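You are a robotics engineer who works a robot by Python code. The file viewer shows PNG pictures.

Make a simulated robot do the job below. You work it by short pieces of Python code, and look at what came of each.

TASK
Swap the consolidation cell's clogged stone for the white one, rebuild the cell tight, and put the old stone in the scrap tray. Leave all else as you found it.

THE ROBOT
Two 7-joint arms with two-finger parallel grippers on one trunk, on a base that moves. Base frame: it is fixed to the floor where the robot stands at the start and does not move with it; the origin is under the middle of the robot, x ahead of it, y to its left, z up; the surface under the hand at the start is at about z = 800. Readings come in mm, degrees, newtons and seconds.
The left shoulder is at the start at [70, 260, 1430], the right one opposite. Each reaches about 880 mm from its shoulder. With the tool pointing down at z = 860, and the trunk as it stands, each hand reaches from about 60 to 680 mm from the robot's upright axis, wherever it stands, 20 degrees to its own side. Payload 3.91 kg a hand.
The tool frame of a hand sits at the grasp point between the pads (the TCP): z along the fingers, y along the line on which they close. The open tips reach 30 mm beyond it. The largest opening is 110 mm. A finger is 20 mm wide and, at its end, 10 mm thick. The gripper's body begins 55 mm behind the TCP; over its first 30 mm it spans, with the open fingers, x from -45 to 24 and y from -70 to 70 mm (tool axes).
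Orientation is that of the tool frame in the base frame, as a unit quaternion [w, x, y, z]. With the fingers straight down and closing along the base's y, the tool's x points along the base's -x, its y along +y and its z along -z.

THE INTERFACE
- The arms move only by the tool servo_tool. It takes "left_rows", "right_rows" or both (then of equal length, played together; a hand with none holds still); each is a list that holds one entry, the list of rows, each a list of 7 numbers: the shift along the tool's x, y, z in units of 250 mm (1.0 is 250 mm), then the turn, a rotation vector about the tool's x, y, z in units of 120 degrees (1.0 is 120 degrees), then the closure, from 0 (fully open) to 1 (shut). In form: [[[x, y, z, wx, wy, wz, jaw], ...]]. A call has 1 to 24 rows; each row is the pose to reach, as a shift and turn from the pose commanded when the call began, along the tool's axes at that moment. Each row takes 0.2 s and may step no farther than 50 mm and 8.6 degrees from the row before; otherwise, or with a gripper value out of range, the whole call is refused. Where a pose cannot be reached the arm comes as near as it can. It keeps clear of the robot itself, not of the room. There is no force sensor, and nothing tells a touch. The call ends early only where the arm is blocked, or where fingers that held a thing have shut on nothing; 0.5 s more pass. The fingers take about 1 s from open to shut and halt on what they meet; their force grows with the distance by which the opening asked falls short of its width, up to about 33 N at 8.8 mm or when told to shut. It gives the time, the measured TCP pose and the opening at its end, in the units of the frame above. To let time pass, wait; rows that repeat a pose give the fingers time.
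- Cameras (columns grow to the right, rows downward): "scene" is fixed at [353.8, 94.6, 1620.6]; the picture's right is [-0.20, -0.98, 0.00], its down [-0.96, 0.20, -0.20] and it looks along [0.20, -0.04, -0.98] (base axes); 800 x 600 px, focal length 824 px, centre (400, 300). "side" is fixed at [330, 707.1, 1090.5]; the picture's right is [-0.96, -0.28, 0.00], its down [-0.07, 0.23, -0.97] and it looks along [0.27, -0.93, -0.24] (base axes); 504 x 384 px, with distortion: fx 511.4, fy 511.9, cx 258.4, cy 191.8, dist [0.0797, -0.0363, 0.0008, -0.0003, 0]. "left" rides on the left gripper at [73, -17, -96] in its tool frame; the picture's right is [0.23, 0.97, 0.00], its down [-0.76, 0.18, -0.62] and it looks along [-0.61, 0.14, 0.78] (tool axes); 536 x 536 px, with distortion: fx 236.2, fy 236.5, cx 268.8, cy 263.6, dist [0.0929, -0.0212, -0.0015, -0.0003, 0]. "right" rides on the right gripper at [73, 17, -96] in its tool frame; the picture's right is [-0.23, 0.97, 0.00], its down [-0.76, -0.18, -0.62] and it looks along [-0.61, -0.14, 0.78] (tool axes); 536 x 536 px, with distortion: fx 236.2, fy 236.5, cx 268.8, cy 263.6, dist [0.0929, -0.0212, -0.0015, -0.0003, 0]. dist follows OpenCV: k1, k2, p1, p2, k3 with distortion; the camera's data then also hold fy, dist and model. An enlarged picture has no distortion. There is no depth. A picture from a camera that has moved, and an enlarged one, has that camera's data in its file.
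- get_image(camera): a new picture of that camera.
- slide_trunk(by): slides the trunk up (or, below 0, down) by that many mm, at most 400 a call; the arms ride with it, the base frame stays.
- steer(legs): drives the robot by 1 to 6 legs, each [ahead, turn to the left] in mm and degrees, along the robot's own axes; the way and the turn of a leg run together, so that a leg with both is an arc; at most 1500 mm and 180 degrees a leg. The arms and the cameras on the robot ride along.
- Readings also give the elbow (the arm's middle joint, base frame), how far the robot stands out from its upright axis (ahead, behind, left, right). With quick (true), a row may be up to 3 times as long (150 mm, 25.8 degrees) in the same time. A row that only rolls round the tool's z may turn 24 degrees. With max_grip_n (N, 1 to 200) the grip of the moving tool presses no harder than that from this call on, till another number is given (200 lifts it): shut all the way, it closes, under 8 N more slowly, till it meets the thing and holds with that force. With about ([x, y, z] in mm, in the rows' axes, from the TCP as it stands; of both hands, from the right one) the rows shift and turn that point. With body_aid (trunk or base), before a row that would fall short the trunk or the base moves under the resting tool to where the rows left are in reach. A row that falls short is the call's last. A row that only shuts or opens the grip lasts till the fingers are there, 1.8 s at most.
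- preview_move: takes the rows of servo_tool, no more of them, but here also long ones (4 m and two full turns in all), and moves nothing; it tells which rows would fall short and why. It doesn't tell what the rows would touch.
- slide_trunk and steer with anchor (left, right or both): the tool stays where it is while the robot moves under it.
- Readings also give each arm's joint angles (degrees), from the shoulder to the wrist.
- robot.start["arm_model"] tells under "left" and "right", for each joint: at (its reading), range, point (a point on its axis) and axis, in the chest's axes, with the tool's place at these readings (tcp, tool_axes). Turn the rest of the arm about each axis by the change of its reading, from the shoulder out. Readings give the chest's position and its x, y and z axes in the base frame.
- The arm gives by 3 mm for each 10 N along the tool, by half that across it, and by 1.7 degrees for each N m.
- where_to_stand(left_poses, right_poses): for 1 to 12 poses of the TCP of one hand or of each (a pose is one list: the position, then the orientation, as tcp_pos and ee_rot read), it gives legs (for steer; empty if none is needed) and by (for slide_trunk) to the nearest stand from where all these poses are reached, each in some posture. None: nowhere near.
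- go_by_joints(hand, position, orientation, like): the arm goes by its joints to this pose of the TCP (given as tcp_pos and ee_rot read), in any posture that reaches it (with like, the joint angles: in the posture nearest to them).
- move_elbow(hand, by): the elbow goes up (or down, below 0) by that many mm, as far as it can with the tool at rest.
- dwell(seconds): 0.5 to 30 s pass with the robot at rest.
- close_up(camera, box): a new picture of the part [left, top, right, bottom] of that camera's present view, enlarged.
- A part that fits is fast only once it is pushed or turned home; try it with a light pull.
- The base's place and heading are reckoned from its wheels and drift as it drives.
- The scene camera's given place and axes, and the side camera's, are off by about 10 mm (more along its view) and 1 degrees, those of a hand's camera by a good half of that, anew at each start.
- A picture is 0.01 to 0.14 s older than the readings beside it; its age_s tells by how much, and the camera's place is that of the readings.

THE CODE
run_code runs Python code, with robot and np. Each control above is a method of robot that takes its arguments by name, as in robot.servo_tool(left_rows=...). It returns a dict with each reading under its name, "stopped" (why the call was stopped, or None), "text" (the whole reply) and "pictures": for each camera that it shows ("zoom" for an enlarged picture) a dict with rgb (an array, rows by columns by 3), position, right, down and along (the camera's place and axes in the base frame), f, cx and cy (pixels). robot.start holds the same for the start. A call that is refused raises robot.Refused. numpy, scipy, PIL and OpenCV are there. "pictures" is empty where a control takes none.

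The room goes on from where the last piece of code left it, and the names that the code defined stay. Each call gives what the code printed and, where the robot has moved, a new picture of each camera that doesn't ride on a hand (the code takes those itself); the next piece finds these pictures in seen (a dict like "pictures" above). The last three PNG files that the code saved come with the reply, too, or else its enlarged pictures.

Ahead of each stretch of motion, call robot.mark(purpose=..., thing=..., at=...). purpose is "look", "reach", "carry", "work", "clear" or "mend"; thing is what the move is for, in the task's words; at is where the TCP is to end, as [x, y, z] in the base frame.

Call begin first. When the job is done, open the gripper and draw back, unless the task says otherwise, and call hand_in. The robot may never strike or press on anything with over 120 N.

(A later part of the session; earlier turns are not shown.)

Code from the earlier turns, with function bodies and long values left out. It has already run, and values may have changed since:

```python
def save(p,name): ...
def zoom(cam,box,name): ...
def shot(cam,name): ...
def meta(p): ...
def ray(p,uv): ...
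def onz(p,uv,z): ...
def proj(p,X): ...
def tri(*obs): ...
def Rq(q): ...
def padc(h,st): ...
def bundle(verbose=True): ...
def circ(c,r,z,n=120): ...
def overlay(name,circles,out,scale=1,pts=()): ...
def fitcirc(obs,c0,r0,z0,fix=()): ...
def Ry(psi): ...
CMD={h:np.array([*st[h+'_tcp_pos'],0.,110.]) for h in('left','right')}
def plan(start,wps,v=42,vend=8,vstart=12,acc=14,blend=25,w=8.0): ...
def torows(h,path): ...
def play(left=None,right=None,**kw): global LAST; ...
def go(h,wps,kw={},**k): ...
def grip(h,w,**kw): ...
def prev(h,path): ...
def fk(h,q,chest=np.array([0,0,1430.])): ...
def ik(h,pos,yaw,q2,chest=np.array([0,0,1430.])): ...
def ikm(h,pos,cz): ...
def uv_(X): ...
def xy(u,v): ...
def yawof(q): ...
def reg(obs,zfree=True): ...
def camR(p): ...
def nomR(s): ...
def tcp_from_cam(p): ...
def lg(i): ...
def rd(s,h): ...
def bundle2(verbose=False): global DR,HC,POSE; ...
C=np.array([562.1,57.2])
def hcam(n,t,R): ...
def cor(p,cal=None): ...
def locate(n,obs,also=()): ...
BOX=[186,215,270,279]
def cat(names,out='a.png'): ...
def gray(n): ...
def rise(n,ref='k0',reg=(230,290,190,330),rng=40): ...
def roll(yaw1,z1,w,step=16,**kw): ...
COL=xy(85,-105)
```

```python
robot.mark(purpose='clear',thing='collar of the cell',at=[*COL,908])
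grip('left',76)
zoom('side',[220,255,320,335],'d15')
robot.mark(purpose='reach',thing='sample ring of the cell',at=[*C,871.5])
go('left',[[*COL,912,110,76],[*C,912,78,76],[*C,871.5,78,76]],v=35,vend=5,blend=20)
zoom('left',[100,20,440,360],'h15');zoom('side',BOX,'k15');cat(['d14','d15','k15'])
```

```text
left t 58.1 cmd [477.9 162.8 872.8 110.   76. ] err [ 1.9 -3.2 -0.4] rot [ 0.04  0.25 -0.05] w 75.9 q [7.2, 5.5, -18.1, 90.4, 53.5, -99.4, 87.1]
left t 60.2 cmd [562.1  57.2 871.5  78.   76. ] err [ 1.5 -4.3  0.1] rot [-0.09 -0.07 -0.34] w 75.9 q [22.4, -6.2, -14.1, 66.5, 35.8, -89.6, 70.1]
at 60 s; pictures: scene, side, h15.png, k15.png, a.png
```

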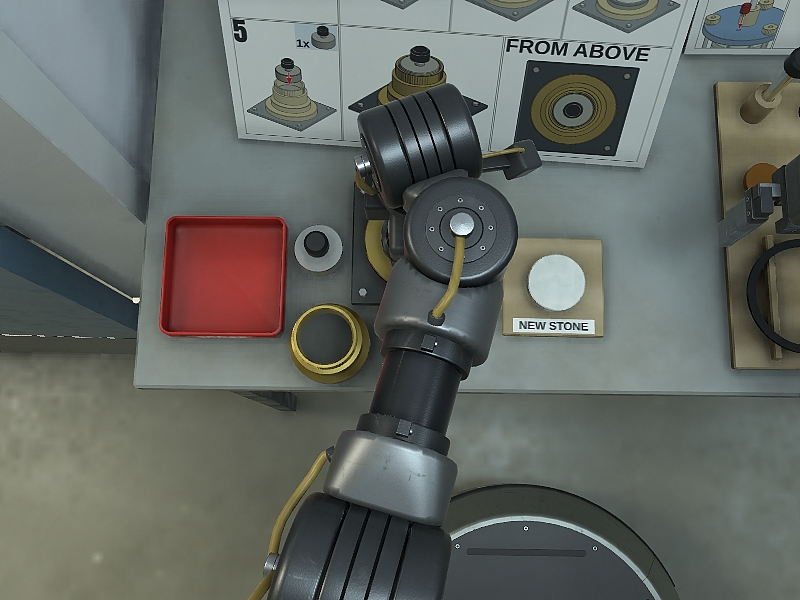

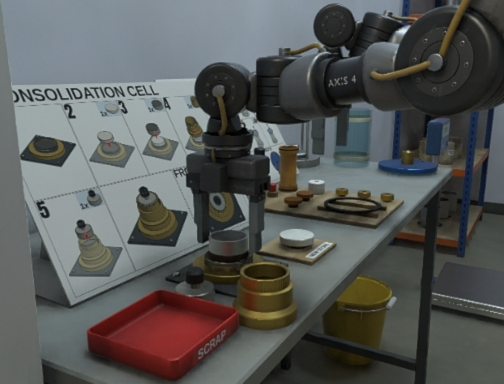

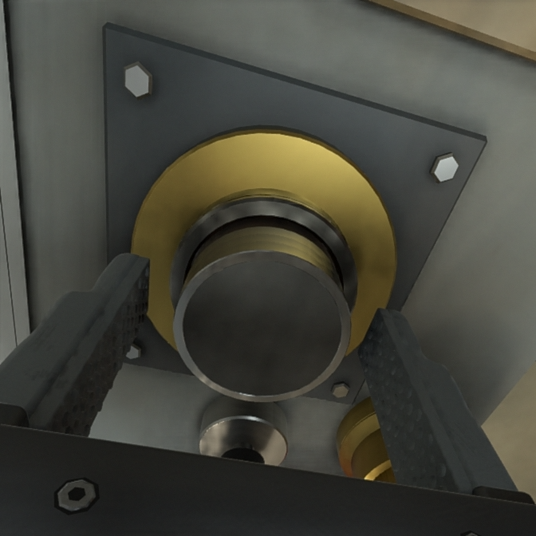

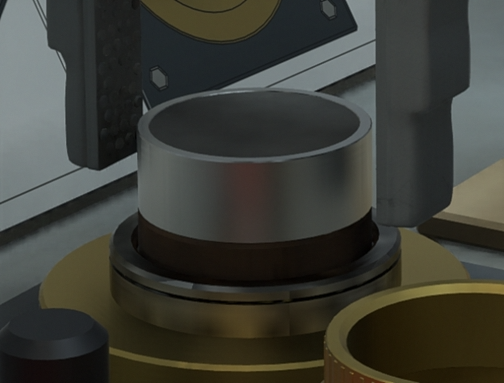

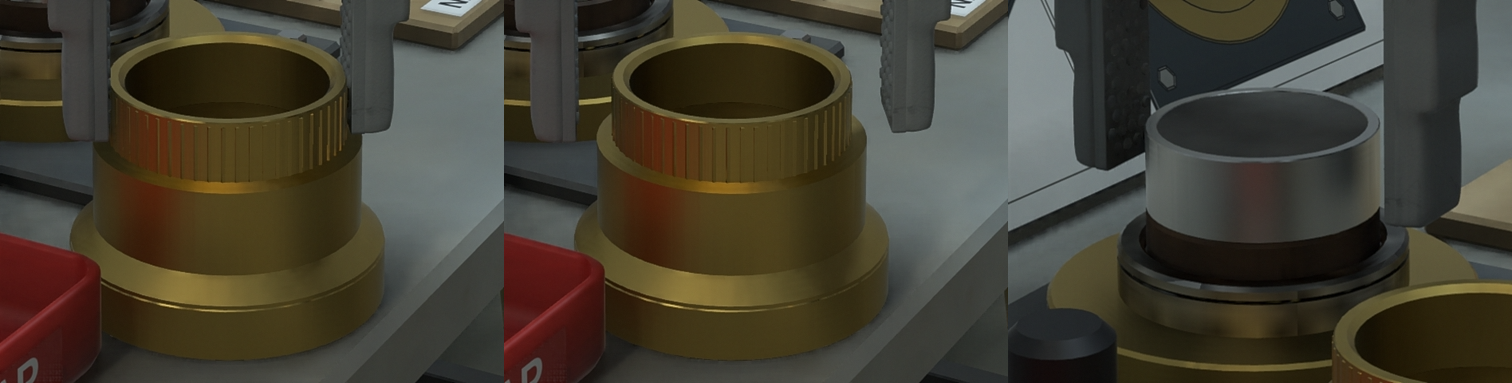

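```python
tt,RR=locate('h15',dict(bFR=(136,79),bNR=(446.5,167),bNL=(340.5,389.5),bFL=(132,352)))
print('ring top',fitcirc([('h15',[(173,322),(351,325),(262,251),(260,402)]),('k15',[(138,125),(372,124),(255,163),(255,88)]),('s13',[(404,116),(580,287),(404,455)])],C,28,858))
print('ring bottom',fitcirc([('k15',[(139,205),(372,204),(255,243)])],C,28,840,fix=(1,)))
print('boss top',fitcirc([('k15',[(111,246),(401,244),(256,294)])],C,35,830,fix=(1,)))
print('stone low',fitcirc([('k15',[(256,279)])],C,28.3,830,fix=(0,1,2)))
print('new stone bottom',fitcirc([('d2',[(235,187)])],[488.9,-66.3],28,815,fix=(0,1,2)))
```

```text
TCP [562.35  55.99 871.87] minus cmd [ 0.25 -1.21  0.37] res [ 0.7 -0.1 -0.5 -0.1  0.6  1.  -0.9 -0.6] tilt [ 0.04  0.06 -0.13]
ring top (array([562.09,  56.79,  27.8 , 857.55]), array([ 0.7, -0.9, -1.9,  0.8, -1.2,  0.8,  0.7, -0.5,  0.4,  1.1, -0.4]))
ring bottom (array([561.75,  57.2 ,  27.82, 838.15]), array([-0.,  0.,  0.]))
boss top (array([561.69,  57.2 ,  34.73, 828.39]), array([ 0., -0., -0.]))
stone low (array([562.1 ,  57.2 ,  28.3 , 829.46]), array([0.]))
new stone bottom (array([488.9 , -66.3 ,  28.  , 816.32]), array([0.]))
at 60 s; pictures: none, as the robot has not moved
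```

```python
CMD['left'][:3]+=[0.1,-1.0,0.3];C=np.array([562.0,57.0])
play(left=[[*C,871.8,78,0]],max_grip_n=15)
zoom('left',[100,20,440,360],'h16');zoom('side',BOX,'k16')
RING=xy(-20,-104)
robot.mark(purpose='carry',thing='sample ring of the cell',at=[*RING,834])
go('left',[[*C,892,78,0],[*RING,888,8,0],[*RING,850,0,0],[*RING,833.6,0,0]],v=30,vstart=4,vend=3,blend=[10,25,6])
zoom('left',[100,20,440,360],'h17');zoom('side',[240,235,340,315],'d17');cat(['h16','h17']);cat(['k16','d17'],'b.png')
```

```text
left t 61.8 cmd [562.   57.  871.8  78.    0. ] err [ 0.9 -1.9 -1. ] rot [ 0.    0.   -0.34] w 55.6 q [22.4, -6.1, -14.0, 66.6, 35.8, -89.7, 69.9]
left t 65.1 cmd [456.1  59.9 833.6   0.    0. ] err [ 1.1 -3.1  1. ] rot [ 0.    0.11 -0.23] w 55.6 q [5.5, -1.7, -17.2, 84.2, 7.8, -89.9, 22.1]
at 65 s; pictures: scene, side, d17.png, a.png, b.png
```

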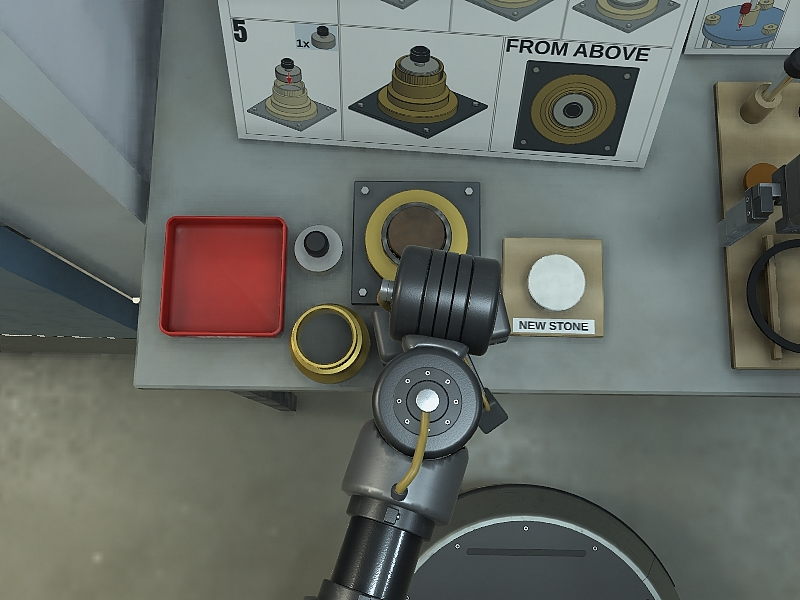

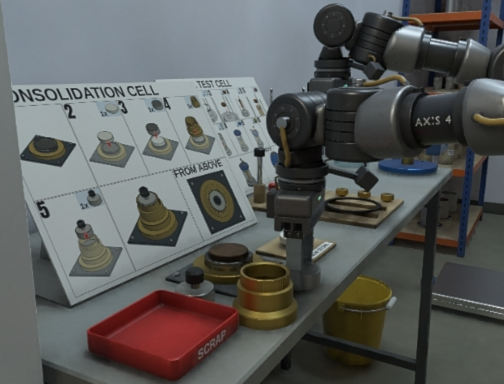

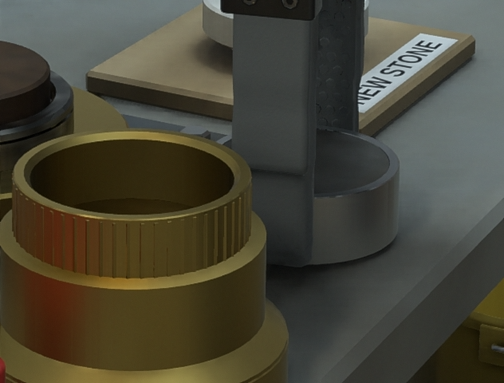

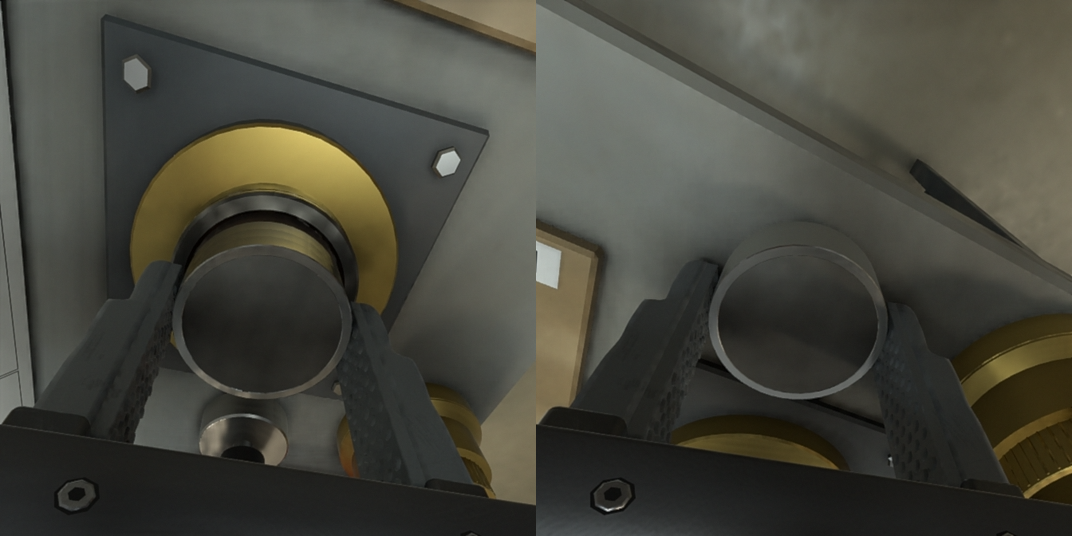

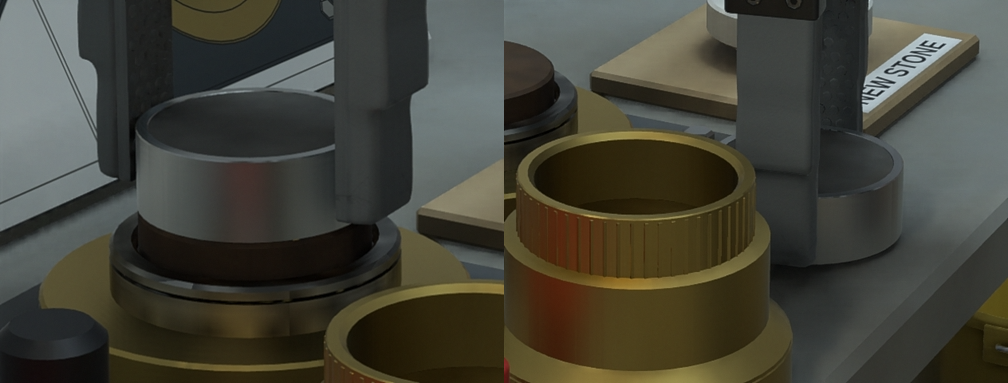

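```python
zoom('side',BOX,'kOld');zoom('scene',[350,180,483,280],'sOld')
robot.mark(purpose='clear',thing='sample ring of the cell',at=[*RING,888])
grip('left',72)
robot.mark(purpose='reach',thing='clogged stone',at=[*C,861])
go('left',[[*RING,890,0,72],[*C,890,0,72],[*C,861.2,0,72]],v=35,vend=4,blend=[20,16])
zoom('left',[100,20,440,360],'h18');zoom('side',BOX,'k18');cat(['kOld','k18'])
prev('left',[[*C,890,0,0],[*xy(190,-40),890,0,0],[*xy(190,-40),840,0,0],[*xy(190,-40),900,0,0],[*C,895,0,0],[489,-66,880,0,0],[489,-66,850,0,0]])
prev('left',[[*C,890,0,0],[*xy(190,-40),890,-30,0],[*xy(190,-40),840,-30,0],[*xy(190,-40),900,-30,0],[*C,895,-80,0],[489,-66,880,-102,0],[489,-66,850,-102,0]])
```

```text
left t 65.6 cmd [456.1  59.9 833.6   0.   72. ] err [ 0.6 -2.2  1.5] rot [ 0.    0.11 -0.23] w 72.2 q [5.4, -1.7, -17.3, 84.2, 7.8, -89.9, 22.1]
left t 67.6 cmd [562.   57.  861.2   0.   72. ] err [ 1.4 -2.4  1.5] rot [ 0.    0.11 -0.46] w 72.2 q [20.9, -4.0, -10.1, 67.8, 6.0, -89.1, 17.3]
every row is in reach
every row is in reach
at 68 s; pictures: scene, side, h18.png, k18.png, a.png
```

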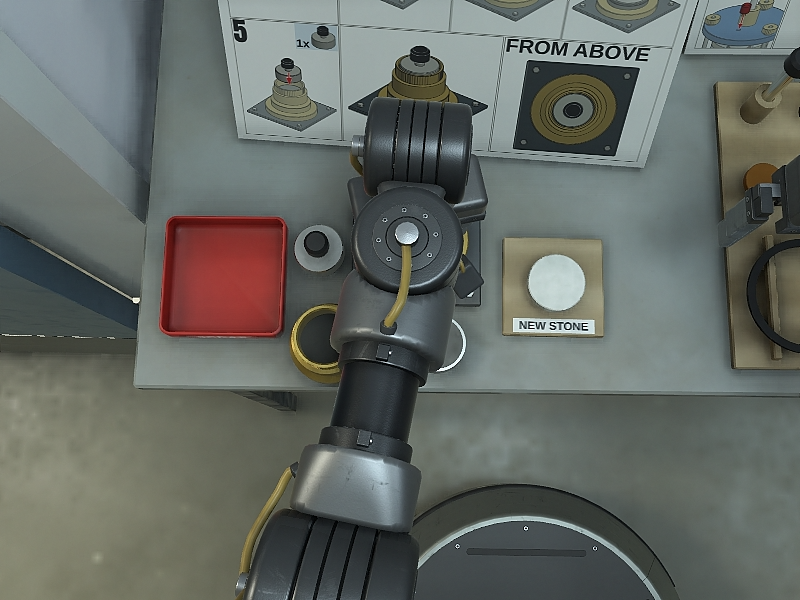

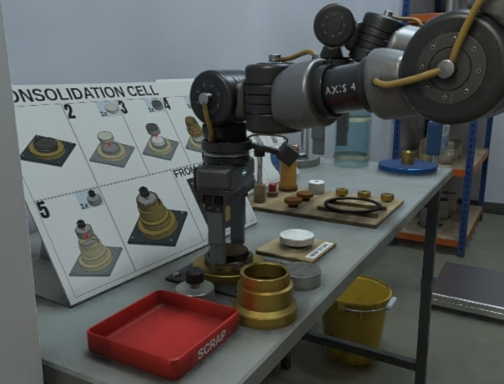

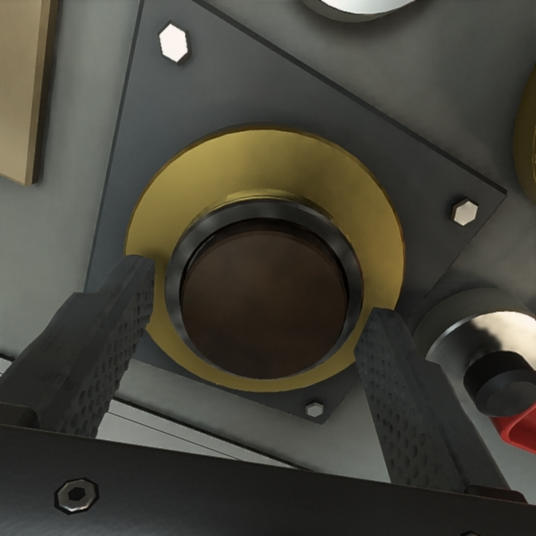

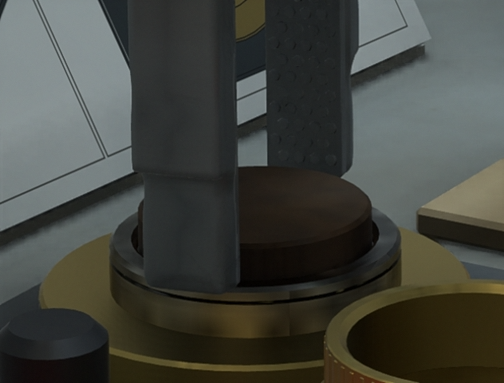

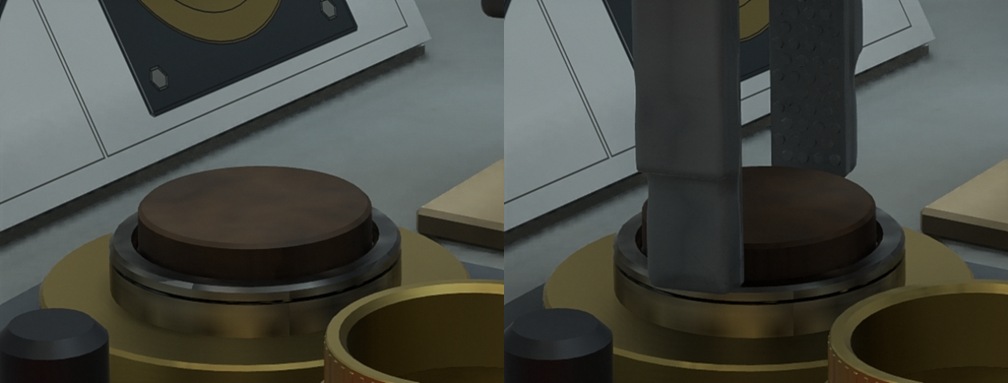

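```python
tt,RR=locate('h18',dict(bNR=(173,42),bNL=(465.5,212),bFL=(315.5,409.5)))
print('stone top',fitcirc([('h18',[(181,305),(347,305),(264,379)]),('kOld',[(138,207),(372,206),(255,248)])],C,28,837))
dz=tt[2]-CMD['left'][2]
assert abs(dz)<1.6
play(left=[[*C,861.0-dz,0,0]],max_grip_n=15);ZST=861.0-dz
zoom('left',[100,20,440,360],'h19');zoom('side',BOX,'k19')
TR=xy(190,-41)
robot.mark(purpose='carry',thing='clogged stone to the scrap tray',at=[*TR,840])
go('left',[[*C,896,0,0],[*TR,896,-6,0],[*TR,856,-6,0]],v=38,vstart=3,vend=6,acc=10,blend=[14,25])
zoom('left',[100,20,440,360],'h20');zoom('side',[80,260,245,384],'d20');zoom('scene',[350,180,483,280],'sEmpty');cat(['h19','h20'])
```

```text
TCP [562.54  56.98 862.59] minus cmd [ 0.54 -0.02  1.39] res [ 0.3 -0.   0.  -0.2 -0.5  0.4] tilt [ 0.05  0.05 -0.1 ]
stone top (array([561.92,  57.4 ,  27.83, 836.97]), array([-0.7, -0.6,  0.2,  0.3,  0.5, -0. ]))
left t 68.7 cmd [562.   57.  859.6   0.    0. ] err [ 1.7 -2.1  0.3] rot [ 0.11  0.11 -0.46] w 54.6 q [21.0, -4.0, -10.0, 67.2, 6.0, -88.7, 17.3]
left t 71.3 cmd [562.9 251.4 856.   -6.    0. ] err [ 2.7 -1.8 -0.2] rot [-0.01 -0.11 -0.42] w 54.4 q [14.7, 3.8, 14.2, 75.6, -2.5, -90.7, -5.5]
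at 71 s; pictures: scene, side, d20.png, sEmpty.png, a.png
```

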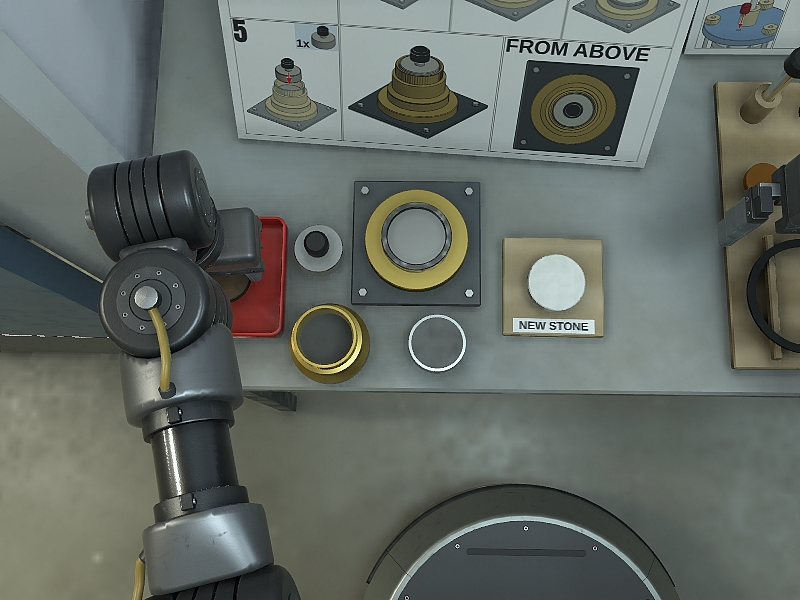

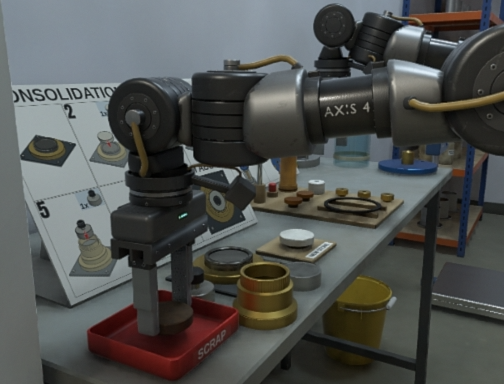

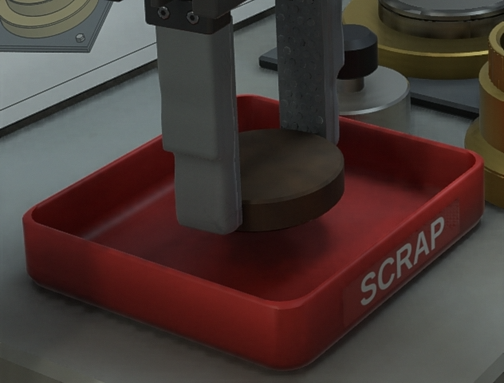

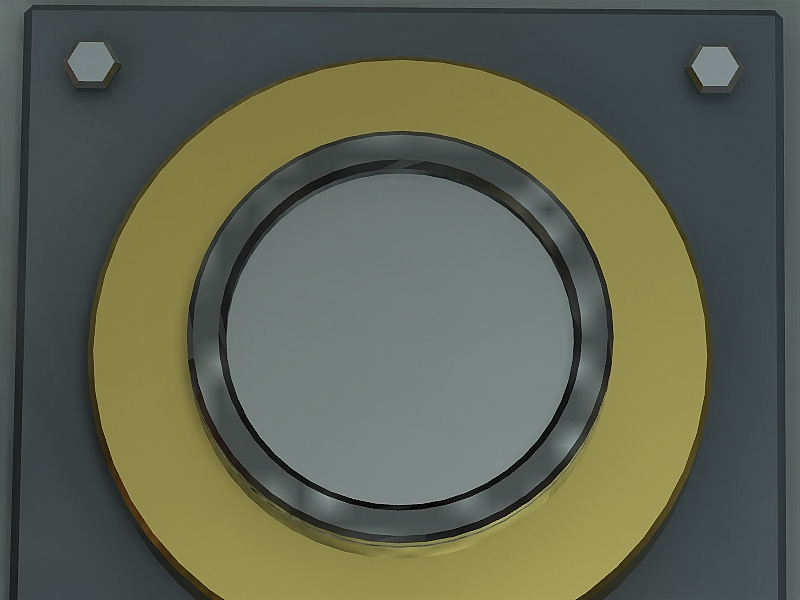

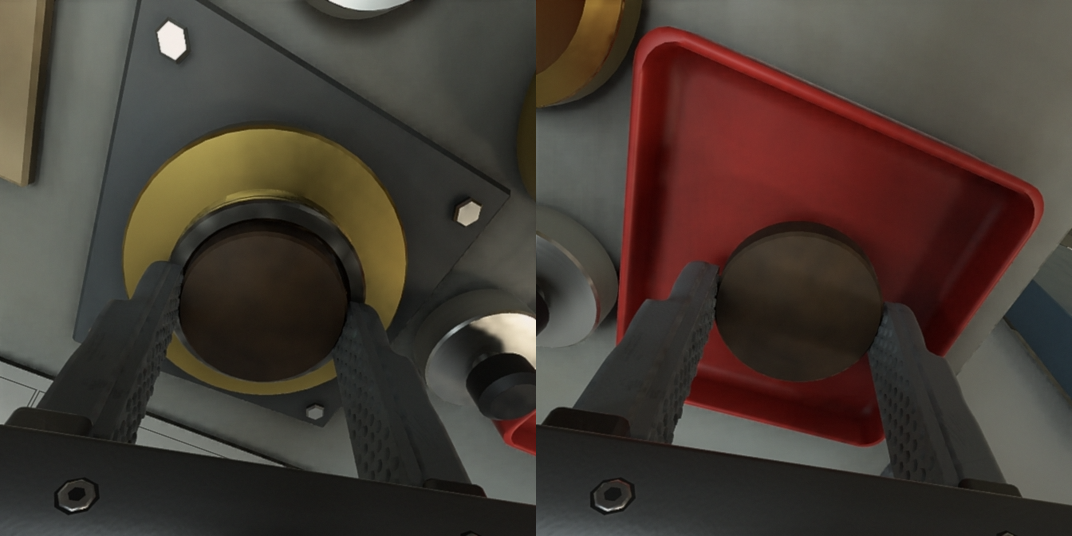

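```python
zoom('scene',[380,295,513,395],'sRing');zoom('scene',[265,290,398,390],'sCol');zoom('scene',[490,235,623,335],'sNew')
go('left',[[*TR,835,-6,0]],v=12,vstart=6,vend=3)
zoom('side',[80,260,245,384],'d21')
robot.mark(purpose='clear',thing='clogged stone',at=[*TR,892])
grip('left',72)
zoom('side',[80,260,245,384],'d22')
NEW=np.array([488.9,-66.3])
robot.mark(purpose='reach',thing='white stone',at=[*NEW,850])
go('left',[[*TR,895,-6,72],[*NEW,893,0,74],[*NEW,851,0,74]],v=45,vend=4,blend=[22,22])
zoom('left',[100,20,440,360],'h23');shot('left','H23');zoom('side',[255,210,339,274],'d23');cat(['d21','d22','d23']);cat(['h19','h23','H23'],'b.png')
```

```text
left t 72.2 cmd [562.9 251.4 835.   -6.    0. ] err [ 1.8 -4.2  3.7] rot [-0.01 -0.11 -0.3 ] w 54.4 q [15.1, 4.1, 13.9, 71.5, -2.4, -87.1, -5.5]
left t 73.0 cmd [562.9 251.4 835.   -6.   72. ] err [ 1.9 -2.6  0.4] rot [ 0.11 -0.01 -0.42] w 72.4 q [14.9, 4.0, 13.8, 71.5, -2.4, -86.8, -5.4]
left t 77.1 cmd [488.9 -66.3 851.    0.   74. ] err [ 0.8 -1.9  0.6] rot [-0.11  0.11 -0.46] w 72.4 q [23.9, -6.8, -23.5, 60.9, -39.0, -84.2, 75.4]
at 77 s; pictures: scene, side, d23.png, a.png, b.png
```

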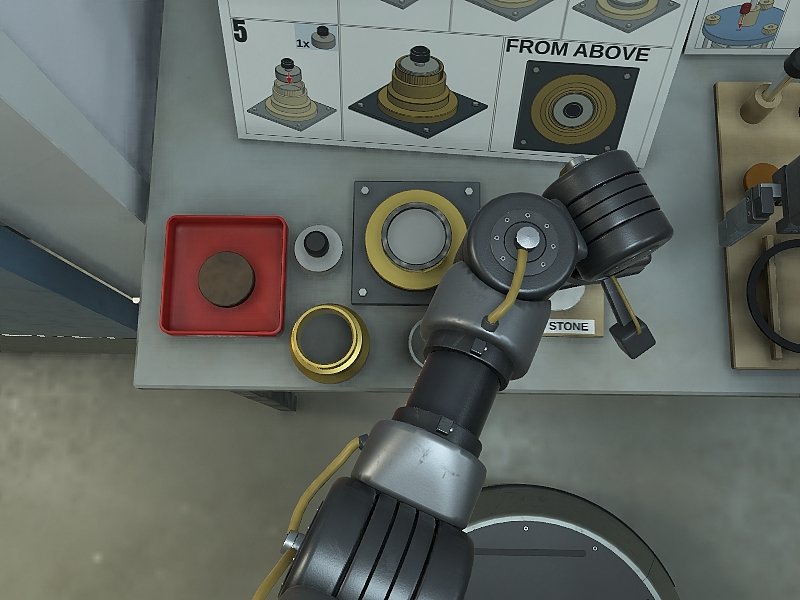

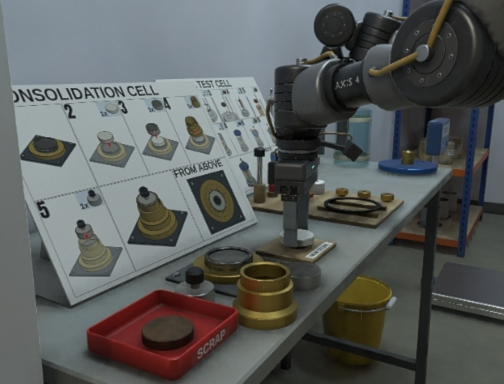

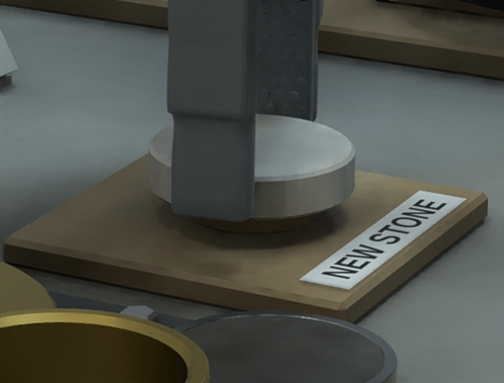

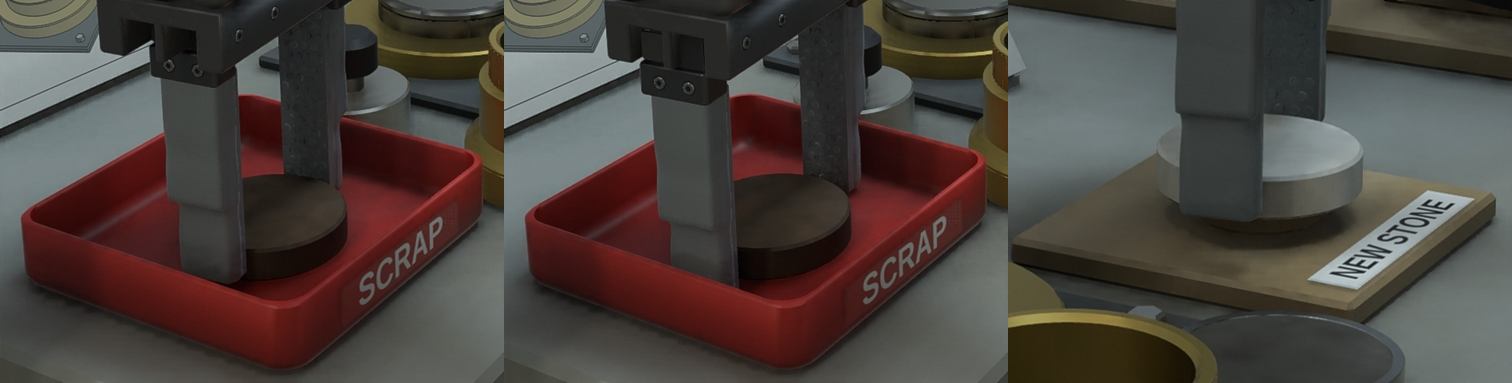

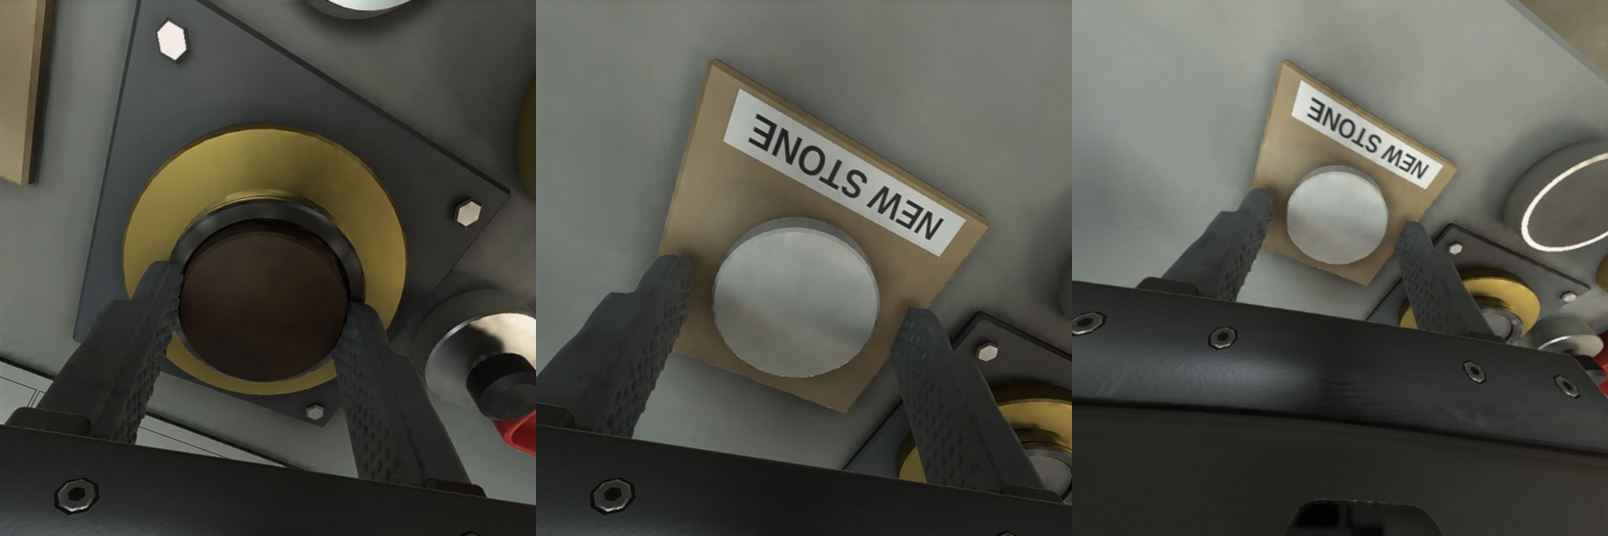

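```python
tt,RR=locate('h23',dict(lBR=(204,88),lTR=(187,141),lBL=(430,219),lTL=(404,256),bNR=(451.5,352.5)))
f1=fitcirc([('h23',[(176,300),(343,303),(260,378),(259,226)])],NEW,28,827,fix=(2,));print('new stone',f1, (f1[0][[0,1,3]]-tt).round(2))
sv=CMD['left'].copy();CMD['left']=np.array([*C,ZST,0,0])
t19,R19=locate('h19',dict(bNR=(171.5,39.5),bNL=(468.5,213),bFL=(315.5,412)));CMD['left']=sv
f0=fitcirc([('h19',[(179,305),(348,306),(263,382),(263,231)])],C,28,837,fix=(2,));print('old stone',f0,(f0[0][[0,1,3]]-t19).round(2))
overlay('h23',[(NEW,28.1,827.2)],'a.png',2)
```

```text
TCP [489.91 -65.35 852.71] minus cmd [1.01 0.95 1.71] res [-0.5  0.2  0.3 -0.3  0.   0.4 -0.2  0.2  0.5 -0.5] tilt [-0.03  0.15 -0.12]
new stone (array([488.92, -66.57,  28.  , 826.63]), array([-0.7, -0.7,  0.9,  0.7])) [ -0.99  -1.22 -26.08]
TCP [562.97  57.01 860.32] minus cmd [0.97 0.01 0.7 ] res [ 0.1  0.1 -0.1 -0.5 -0.   0.5] tilt [ 0.11  0.1  -0.08]
old stone (array([562.4 ,  57.33,  28.  , 836.06]), array([-0.3, -0.3,  0.4,  0.3])) [ -0.57   0.32 -24.26]
at 77 s; pictures: a.png
```

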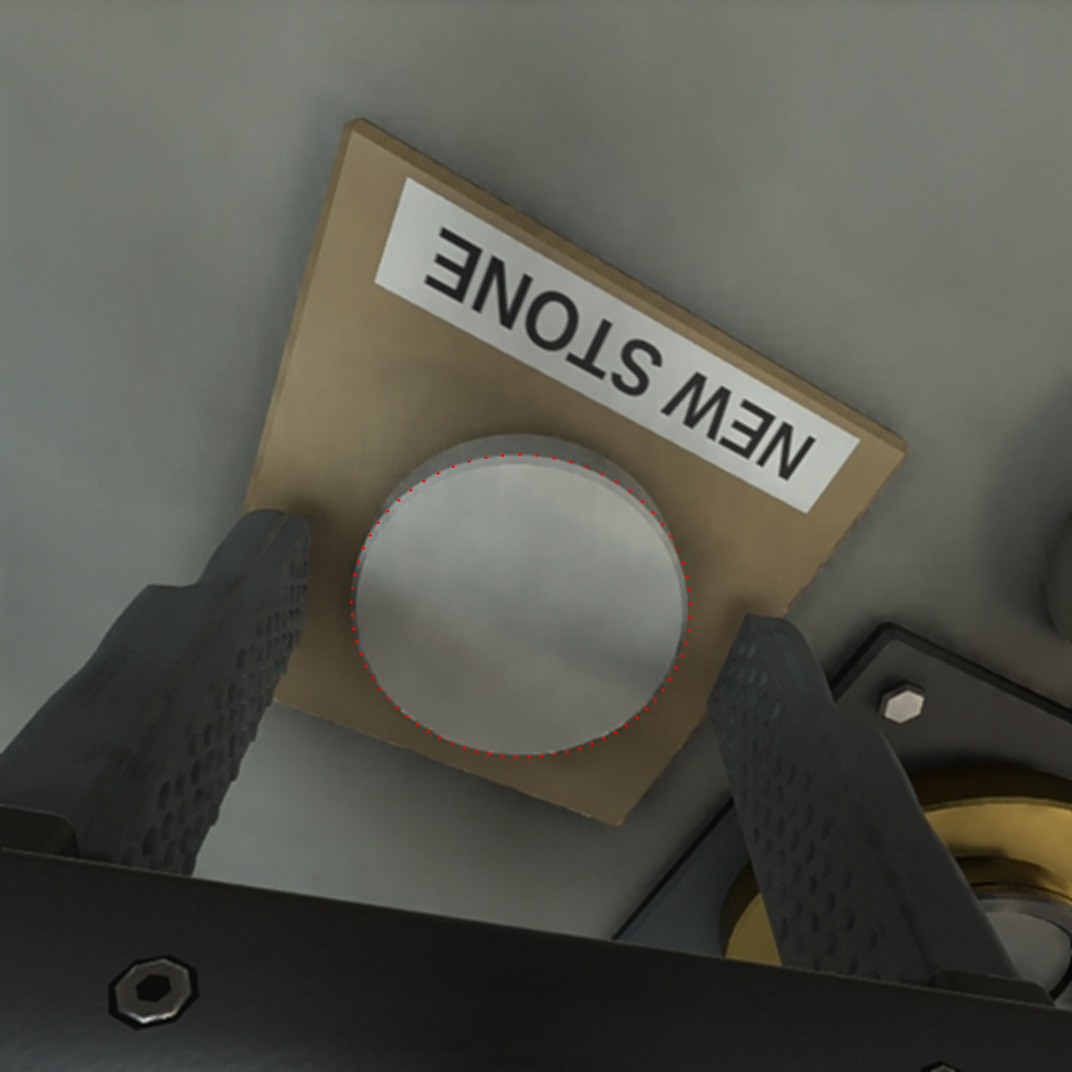

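```python
g=CMD['left'].copy();g[:3]+=[-.5,-1.4,-1.1];g[4]=0
play(left=[g],max_grip_n=15)
robot.mark(purpose='carry',thing='white stone into the cell',at=[*C,860])
go('left',[[*g[:2],880,0,0],[*C,882,0,0],[*C,867,0,0]],v=32,vstart=4,vend=3,blend=[14,10])
zoom('left',[100,20,440,360],'h24');zoom('side',BOX,'k24');cat(['h19','h24']);cat(['k19','k24'],'b.png')
```

```text
left t 78.2 cmd [488.4 -67.7 849.9   0.    0. ] err [ 0.5 -2.2  1.3] rot [-0.11  0.11 -0.46] w 56.5 q [24.0, -6.9, -23.9, 60.5, -38.6, -83.9, 75.5]
left t 80.5 cmd [562.  57. 867.   0.   0.] err [ 2.5 -2.7 -0.1] rot [-0.11  0.23 -0.46] w 54.2 q [24.9, -0.4, -4.7, 63.4, -45.6, -87.7, 62.5]
at 81 s; pictures: scene, side, k24.png, a.png, b.png
```

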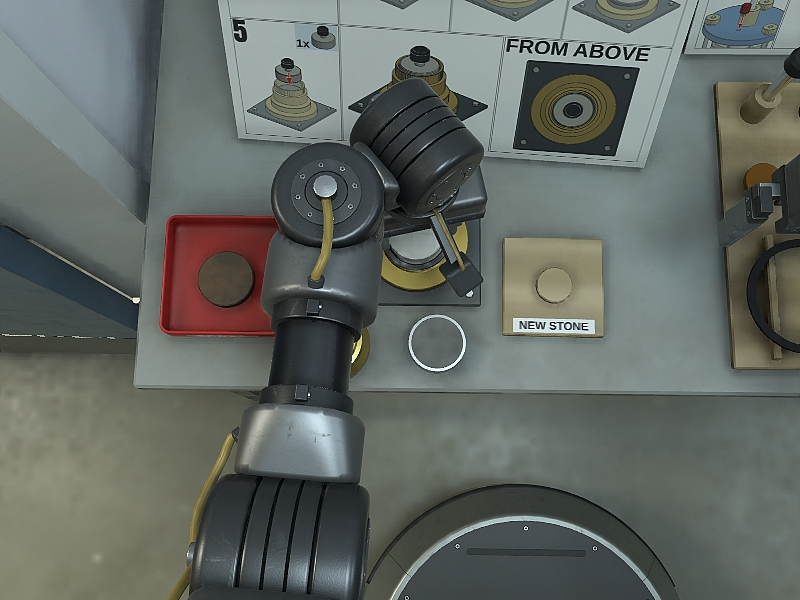

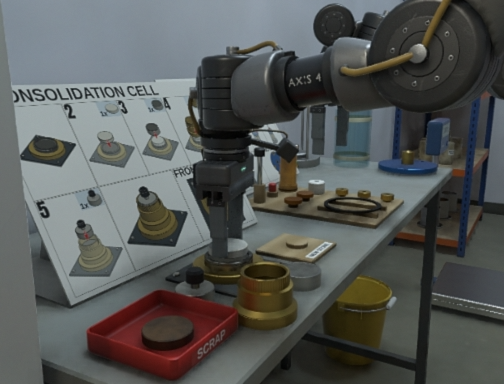

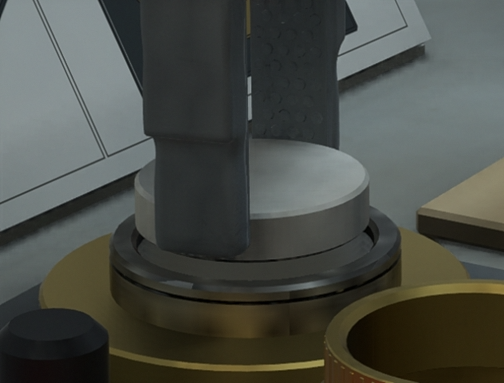

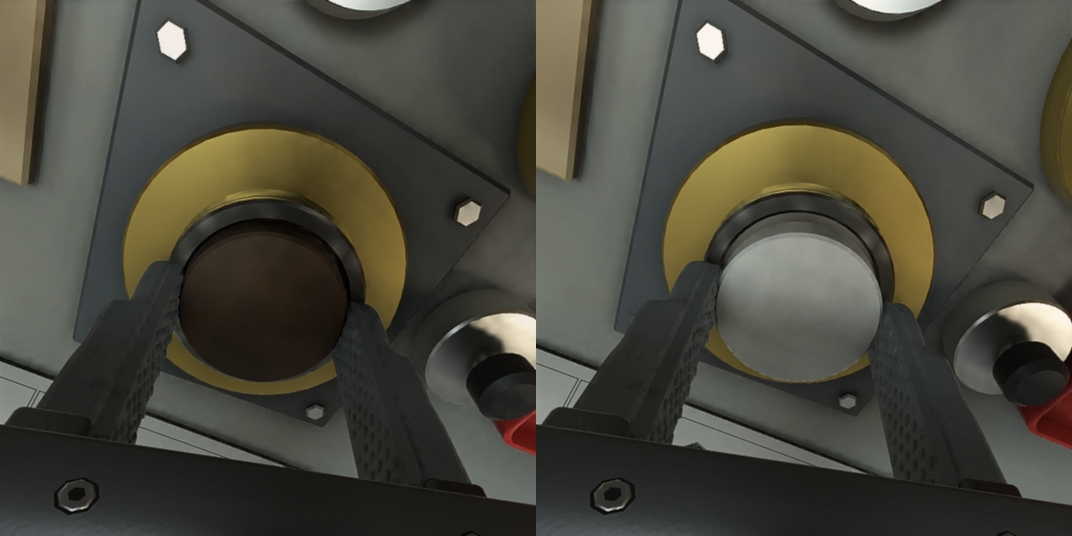

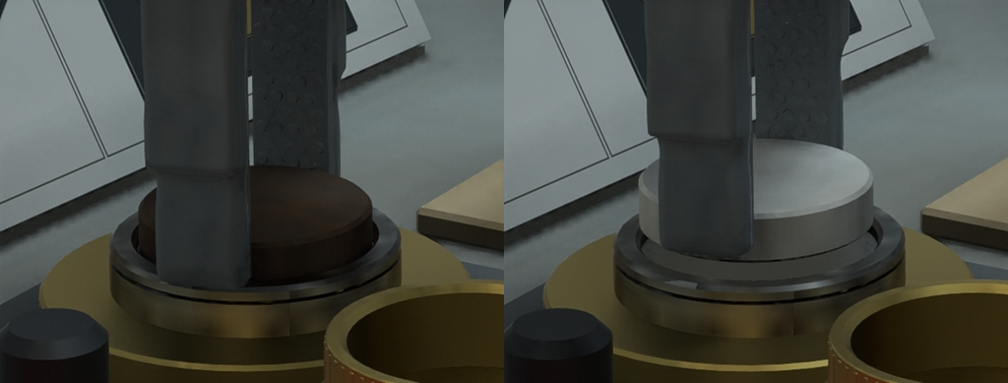

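```python
tt,RR=locate('h24',dict(bNR=(174.5,41),bNL=(457.5,205.5),bFL=(312,401)))
f1=fitcirc([('h24',[(179,305),(347,306),(263,381),(263,231)])],C,28,844,fix=(2,));print(f1,(f1[0][[0,1,3]]-tt).round(2))
print(fitcirc([('k24',[(134,179),(369,178),(252,219)])],[562,f1[0][1]],28,844,fix=(1,)))
print(fitcirc([('kOld',[(138,207),(372,206),(255,248)])],[562,57.2],28,844,fix=(1,)))
print('seat',fitcirc([('sEmpty',[(226,338),(573,338),(400,168),(400,505)])],C,28.5,828.5,fix=(3,)))
```

```text
TCP [562.82  57.79 868.63] minus cmd [0.82 0.79 1.63] res [-0.  -0.2 -0.3  0.1  0.5  0.2] tilt [ 0.07  0.07 -0.09]
(array([562.57,  57.98,  28.  , 843.5 ]), array([-0.3, -0.3,  0.4,  0.3])) [ -0.25   0.19 -25.13]
(array([562.47,  57.98,  27.97, 844.25]), array([-0.,  0.,  0.]))
(array([561.96,  57.2 ,  27.94, 836.94]), array([-0.,  0.,  0.]))
seat (array([561.96,  57.42,  28.52, 828.5 ]), array([-0.4, -0.4,  0.4,  0.4]))
at 81 s; pictures: none, as the robot has not moved
```

```python
g=C+[-.5,-.65]
play(left=[[*g,865,0,0],[*g,862.5,0,0],[*g,860,0,0],[*g,858,0,0]])
zoom('left',[100,20,440,360],'h25');zoom('side',BOX,'k25');cat(['h19','h25']);cat(['k19','k25'],'b.png')
```

```text
left t 81.8 cmd [561.5  56.4 858.    0.    0. ] err [ 0.7 -2.2  2.4] rot [-0.11  0.11 -0.46] w 54.2 q [25.2, 0.2, -6.4, 61.7, -44.3, -85.6, 62.5]
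at 82 s; pictures: scene, side, k25.png, a.png, b.png
```

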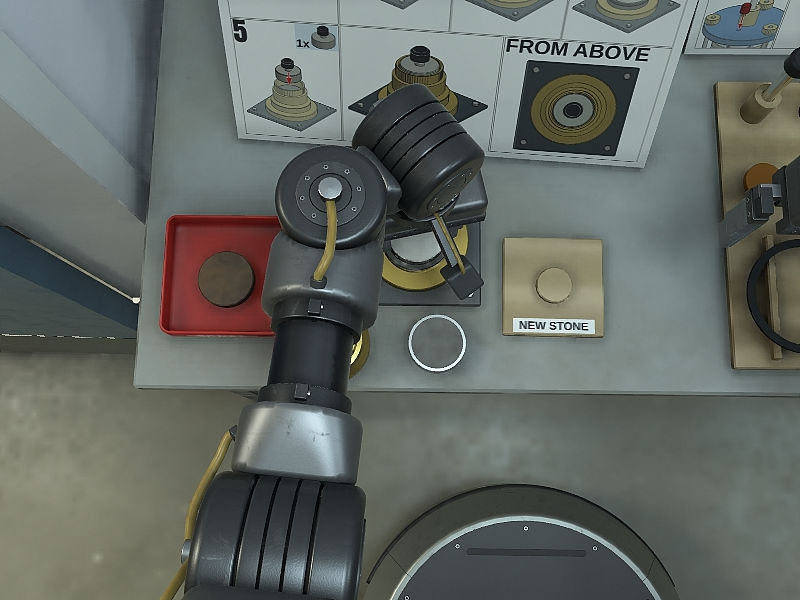

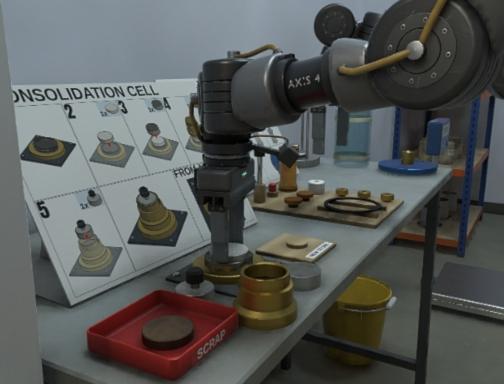

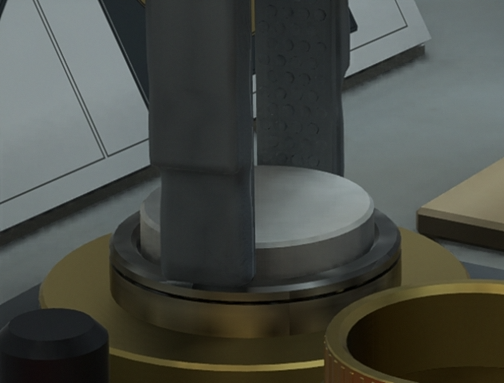

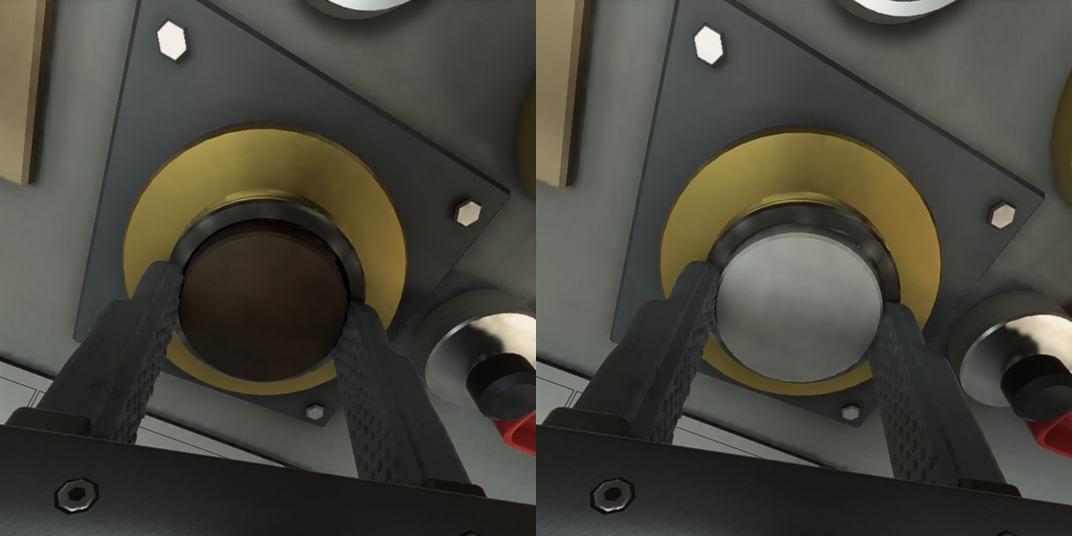

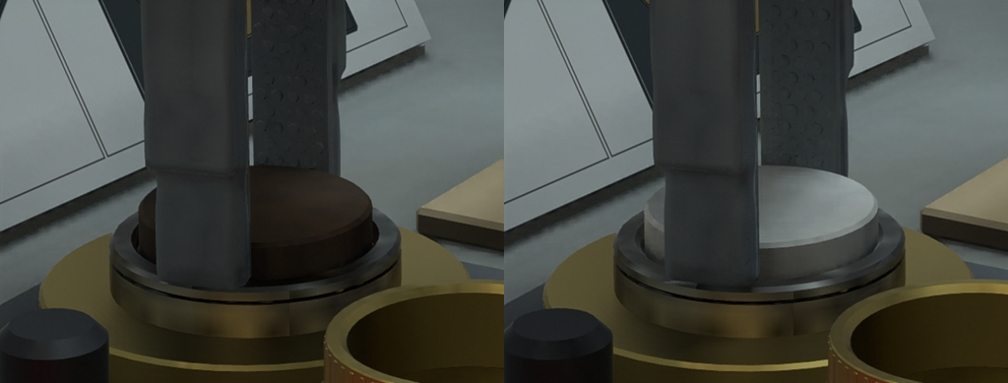

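```python
robot.mark(purpose='clear',thing='white stone',at=[*g,885])
play(left=[[*g,859.3,0,72]])
robot.mark(purpose='reach',thing='sample ring of the cell',at=[*RING,834])
go('left',[[*g,888,0,72],[*RING,886,0,72],[*RING,834,0,72]],v=35,vend=4,blend=[14,22])
zoom('left',[100,20,440,360],'h26');zoom('side',BOX,'kNew');zoom('scene',[350,180,483,280],'sNew2');cat(['h17','h26']);cat(['kOld','kNew'],'b.png');cat(['sOld','sNew2'],'c.png')
```

```text
left t 82.5 cmd [561.5  56.4 859.3   0.   72. ] err [ 1.6 -2.4 -1.4] rot [-0.11  0.23 -0.46] w 72.2 q [25.1, 0.3, -6.6, 61.7, -44.2, -85.5, 62.5]
left t 84.5 cmd [456.1  59.9 834.    0.   72. ] err [ 0.4 -1.4  0.6] rot [ 0.    0.11 -0.46] w 72.2 q [9.7, 0.0, -7.8, 79.2, -51.7, -88.4, 71.9]
at 85 s; pictures: scene, side, a.png, b.png, c.png
```

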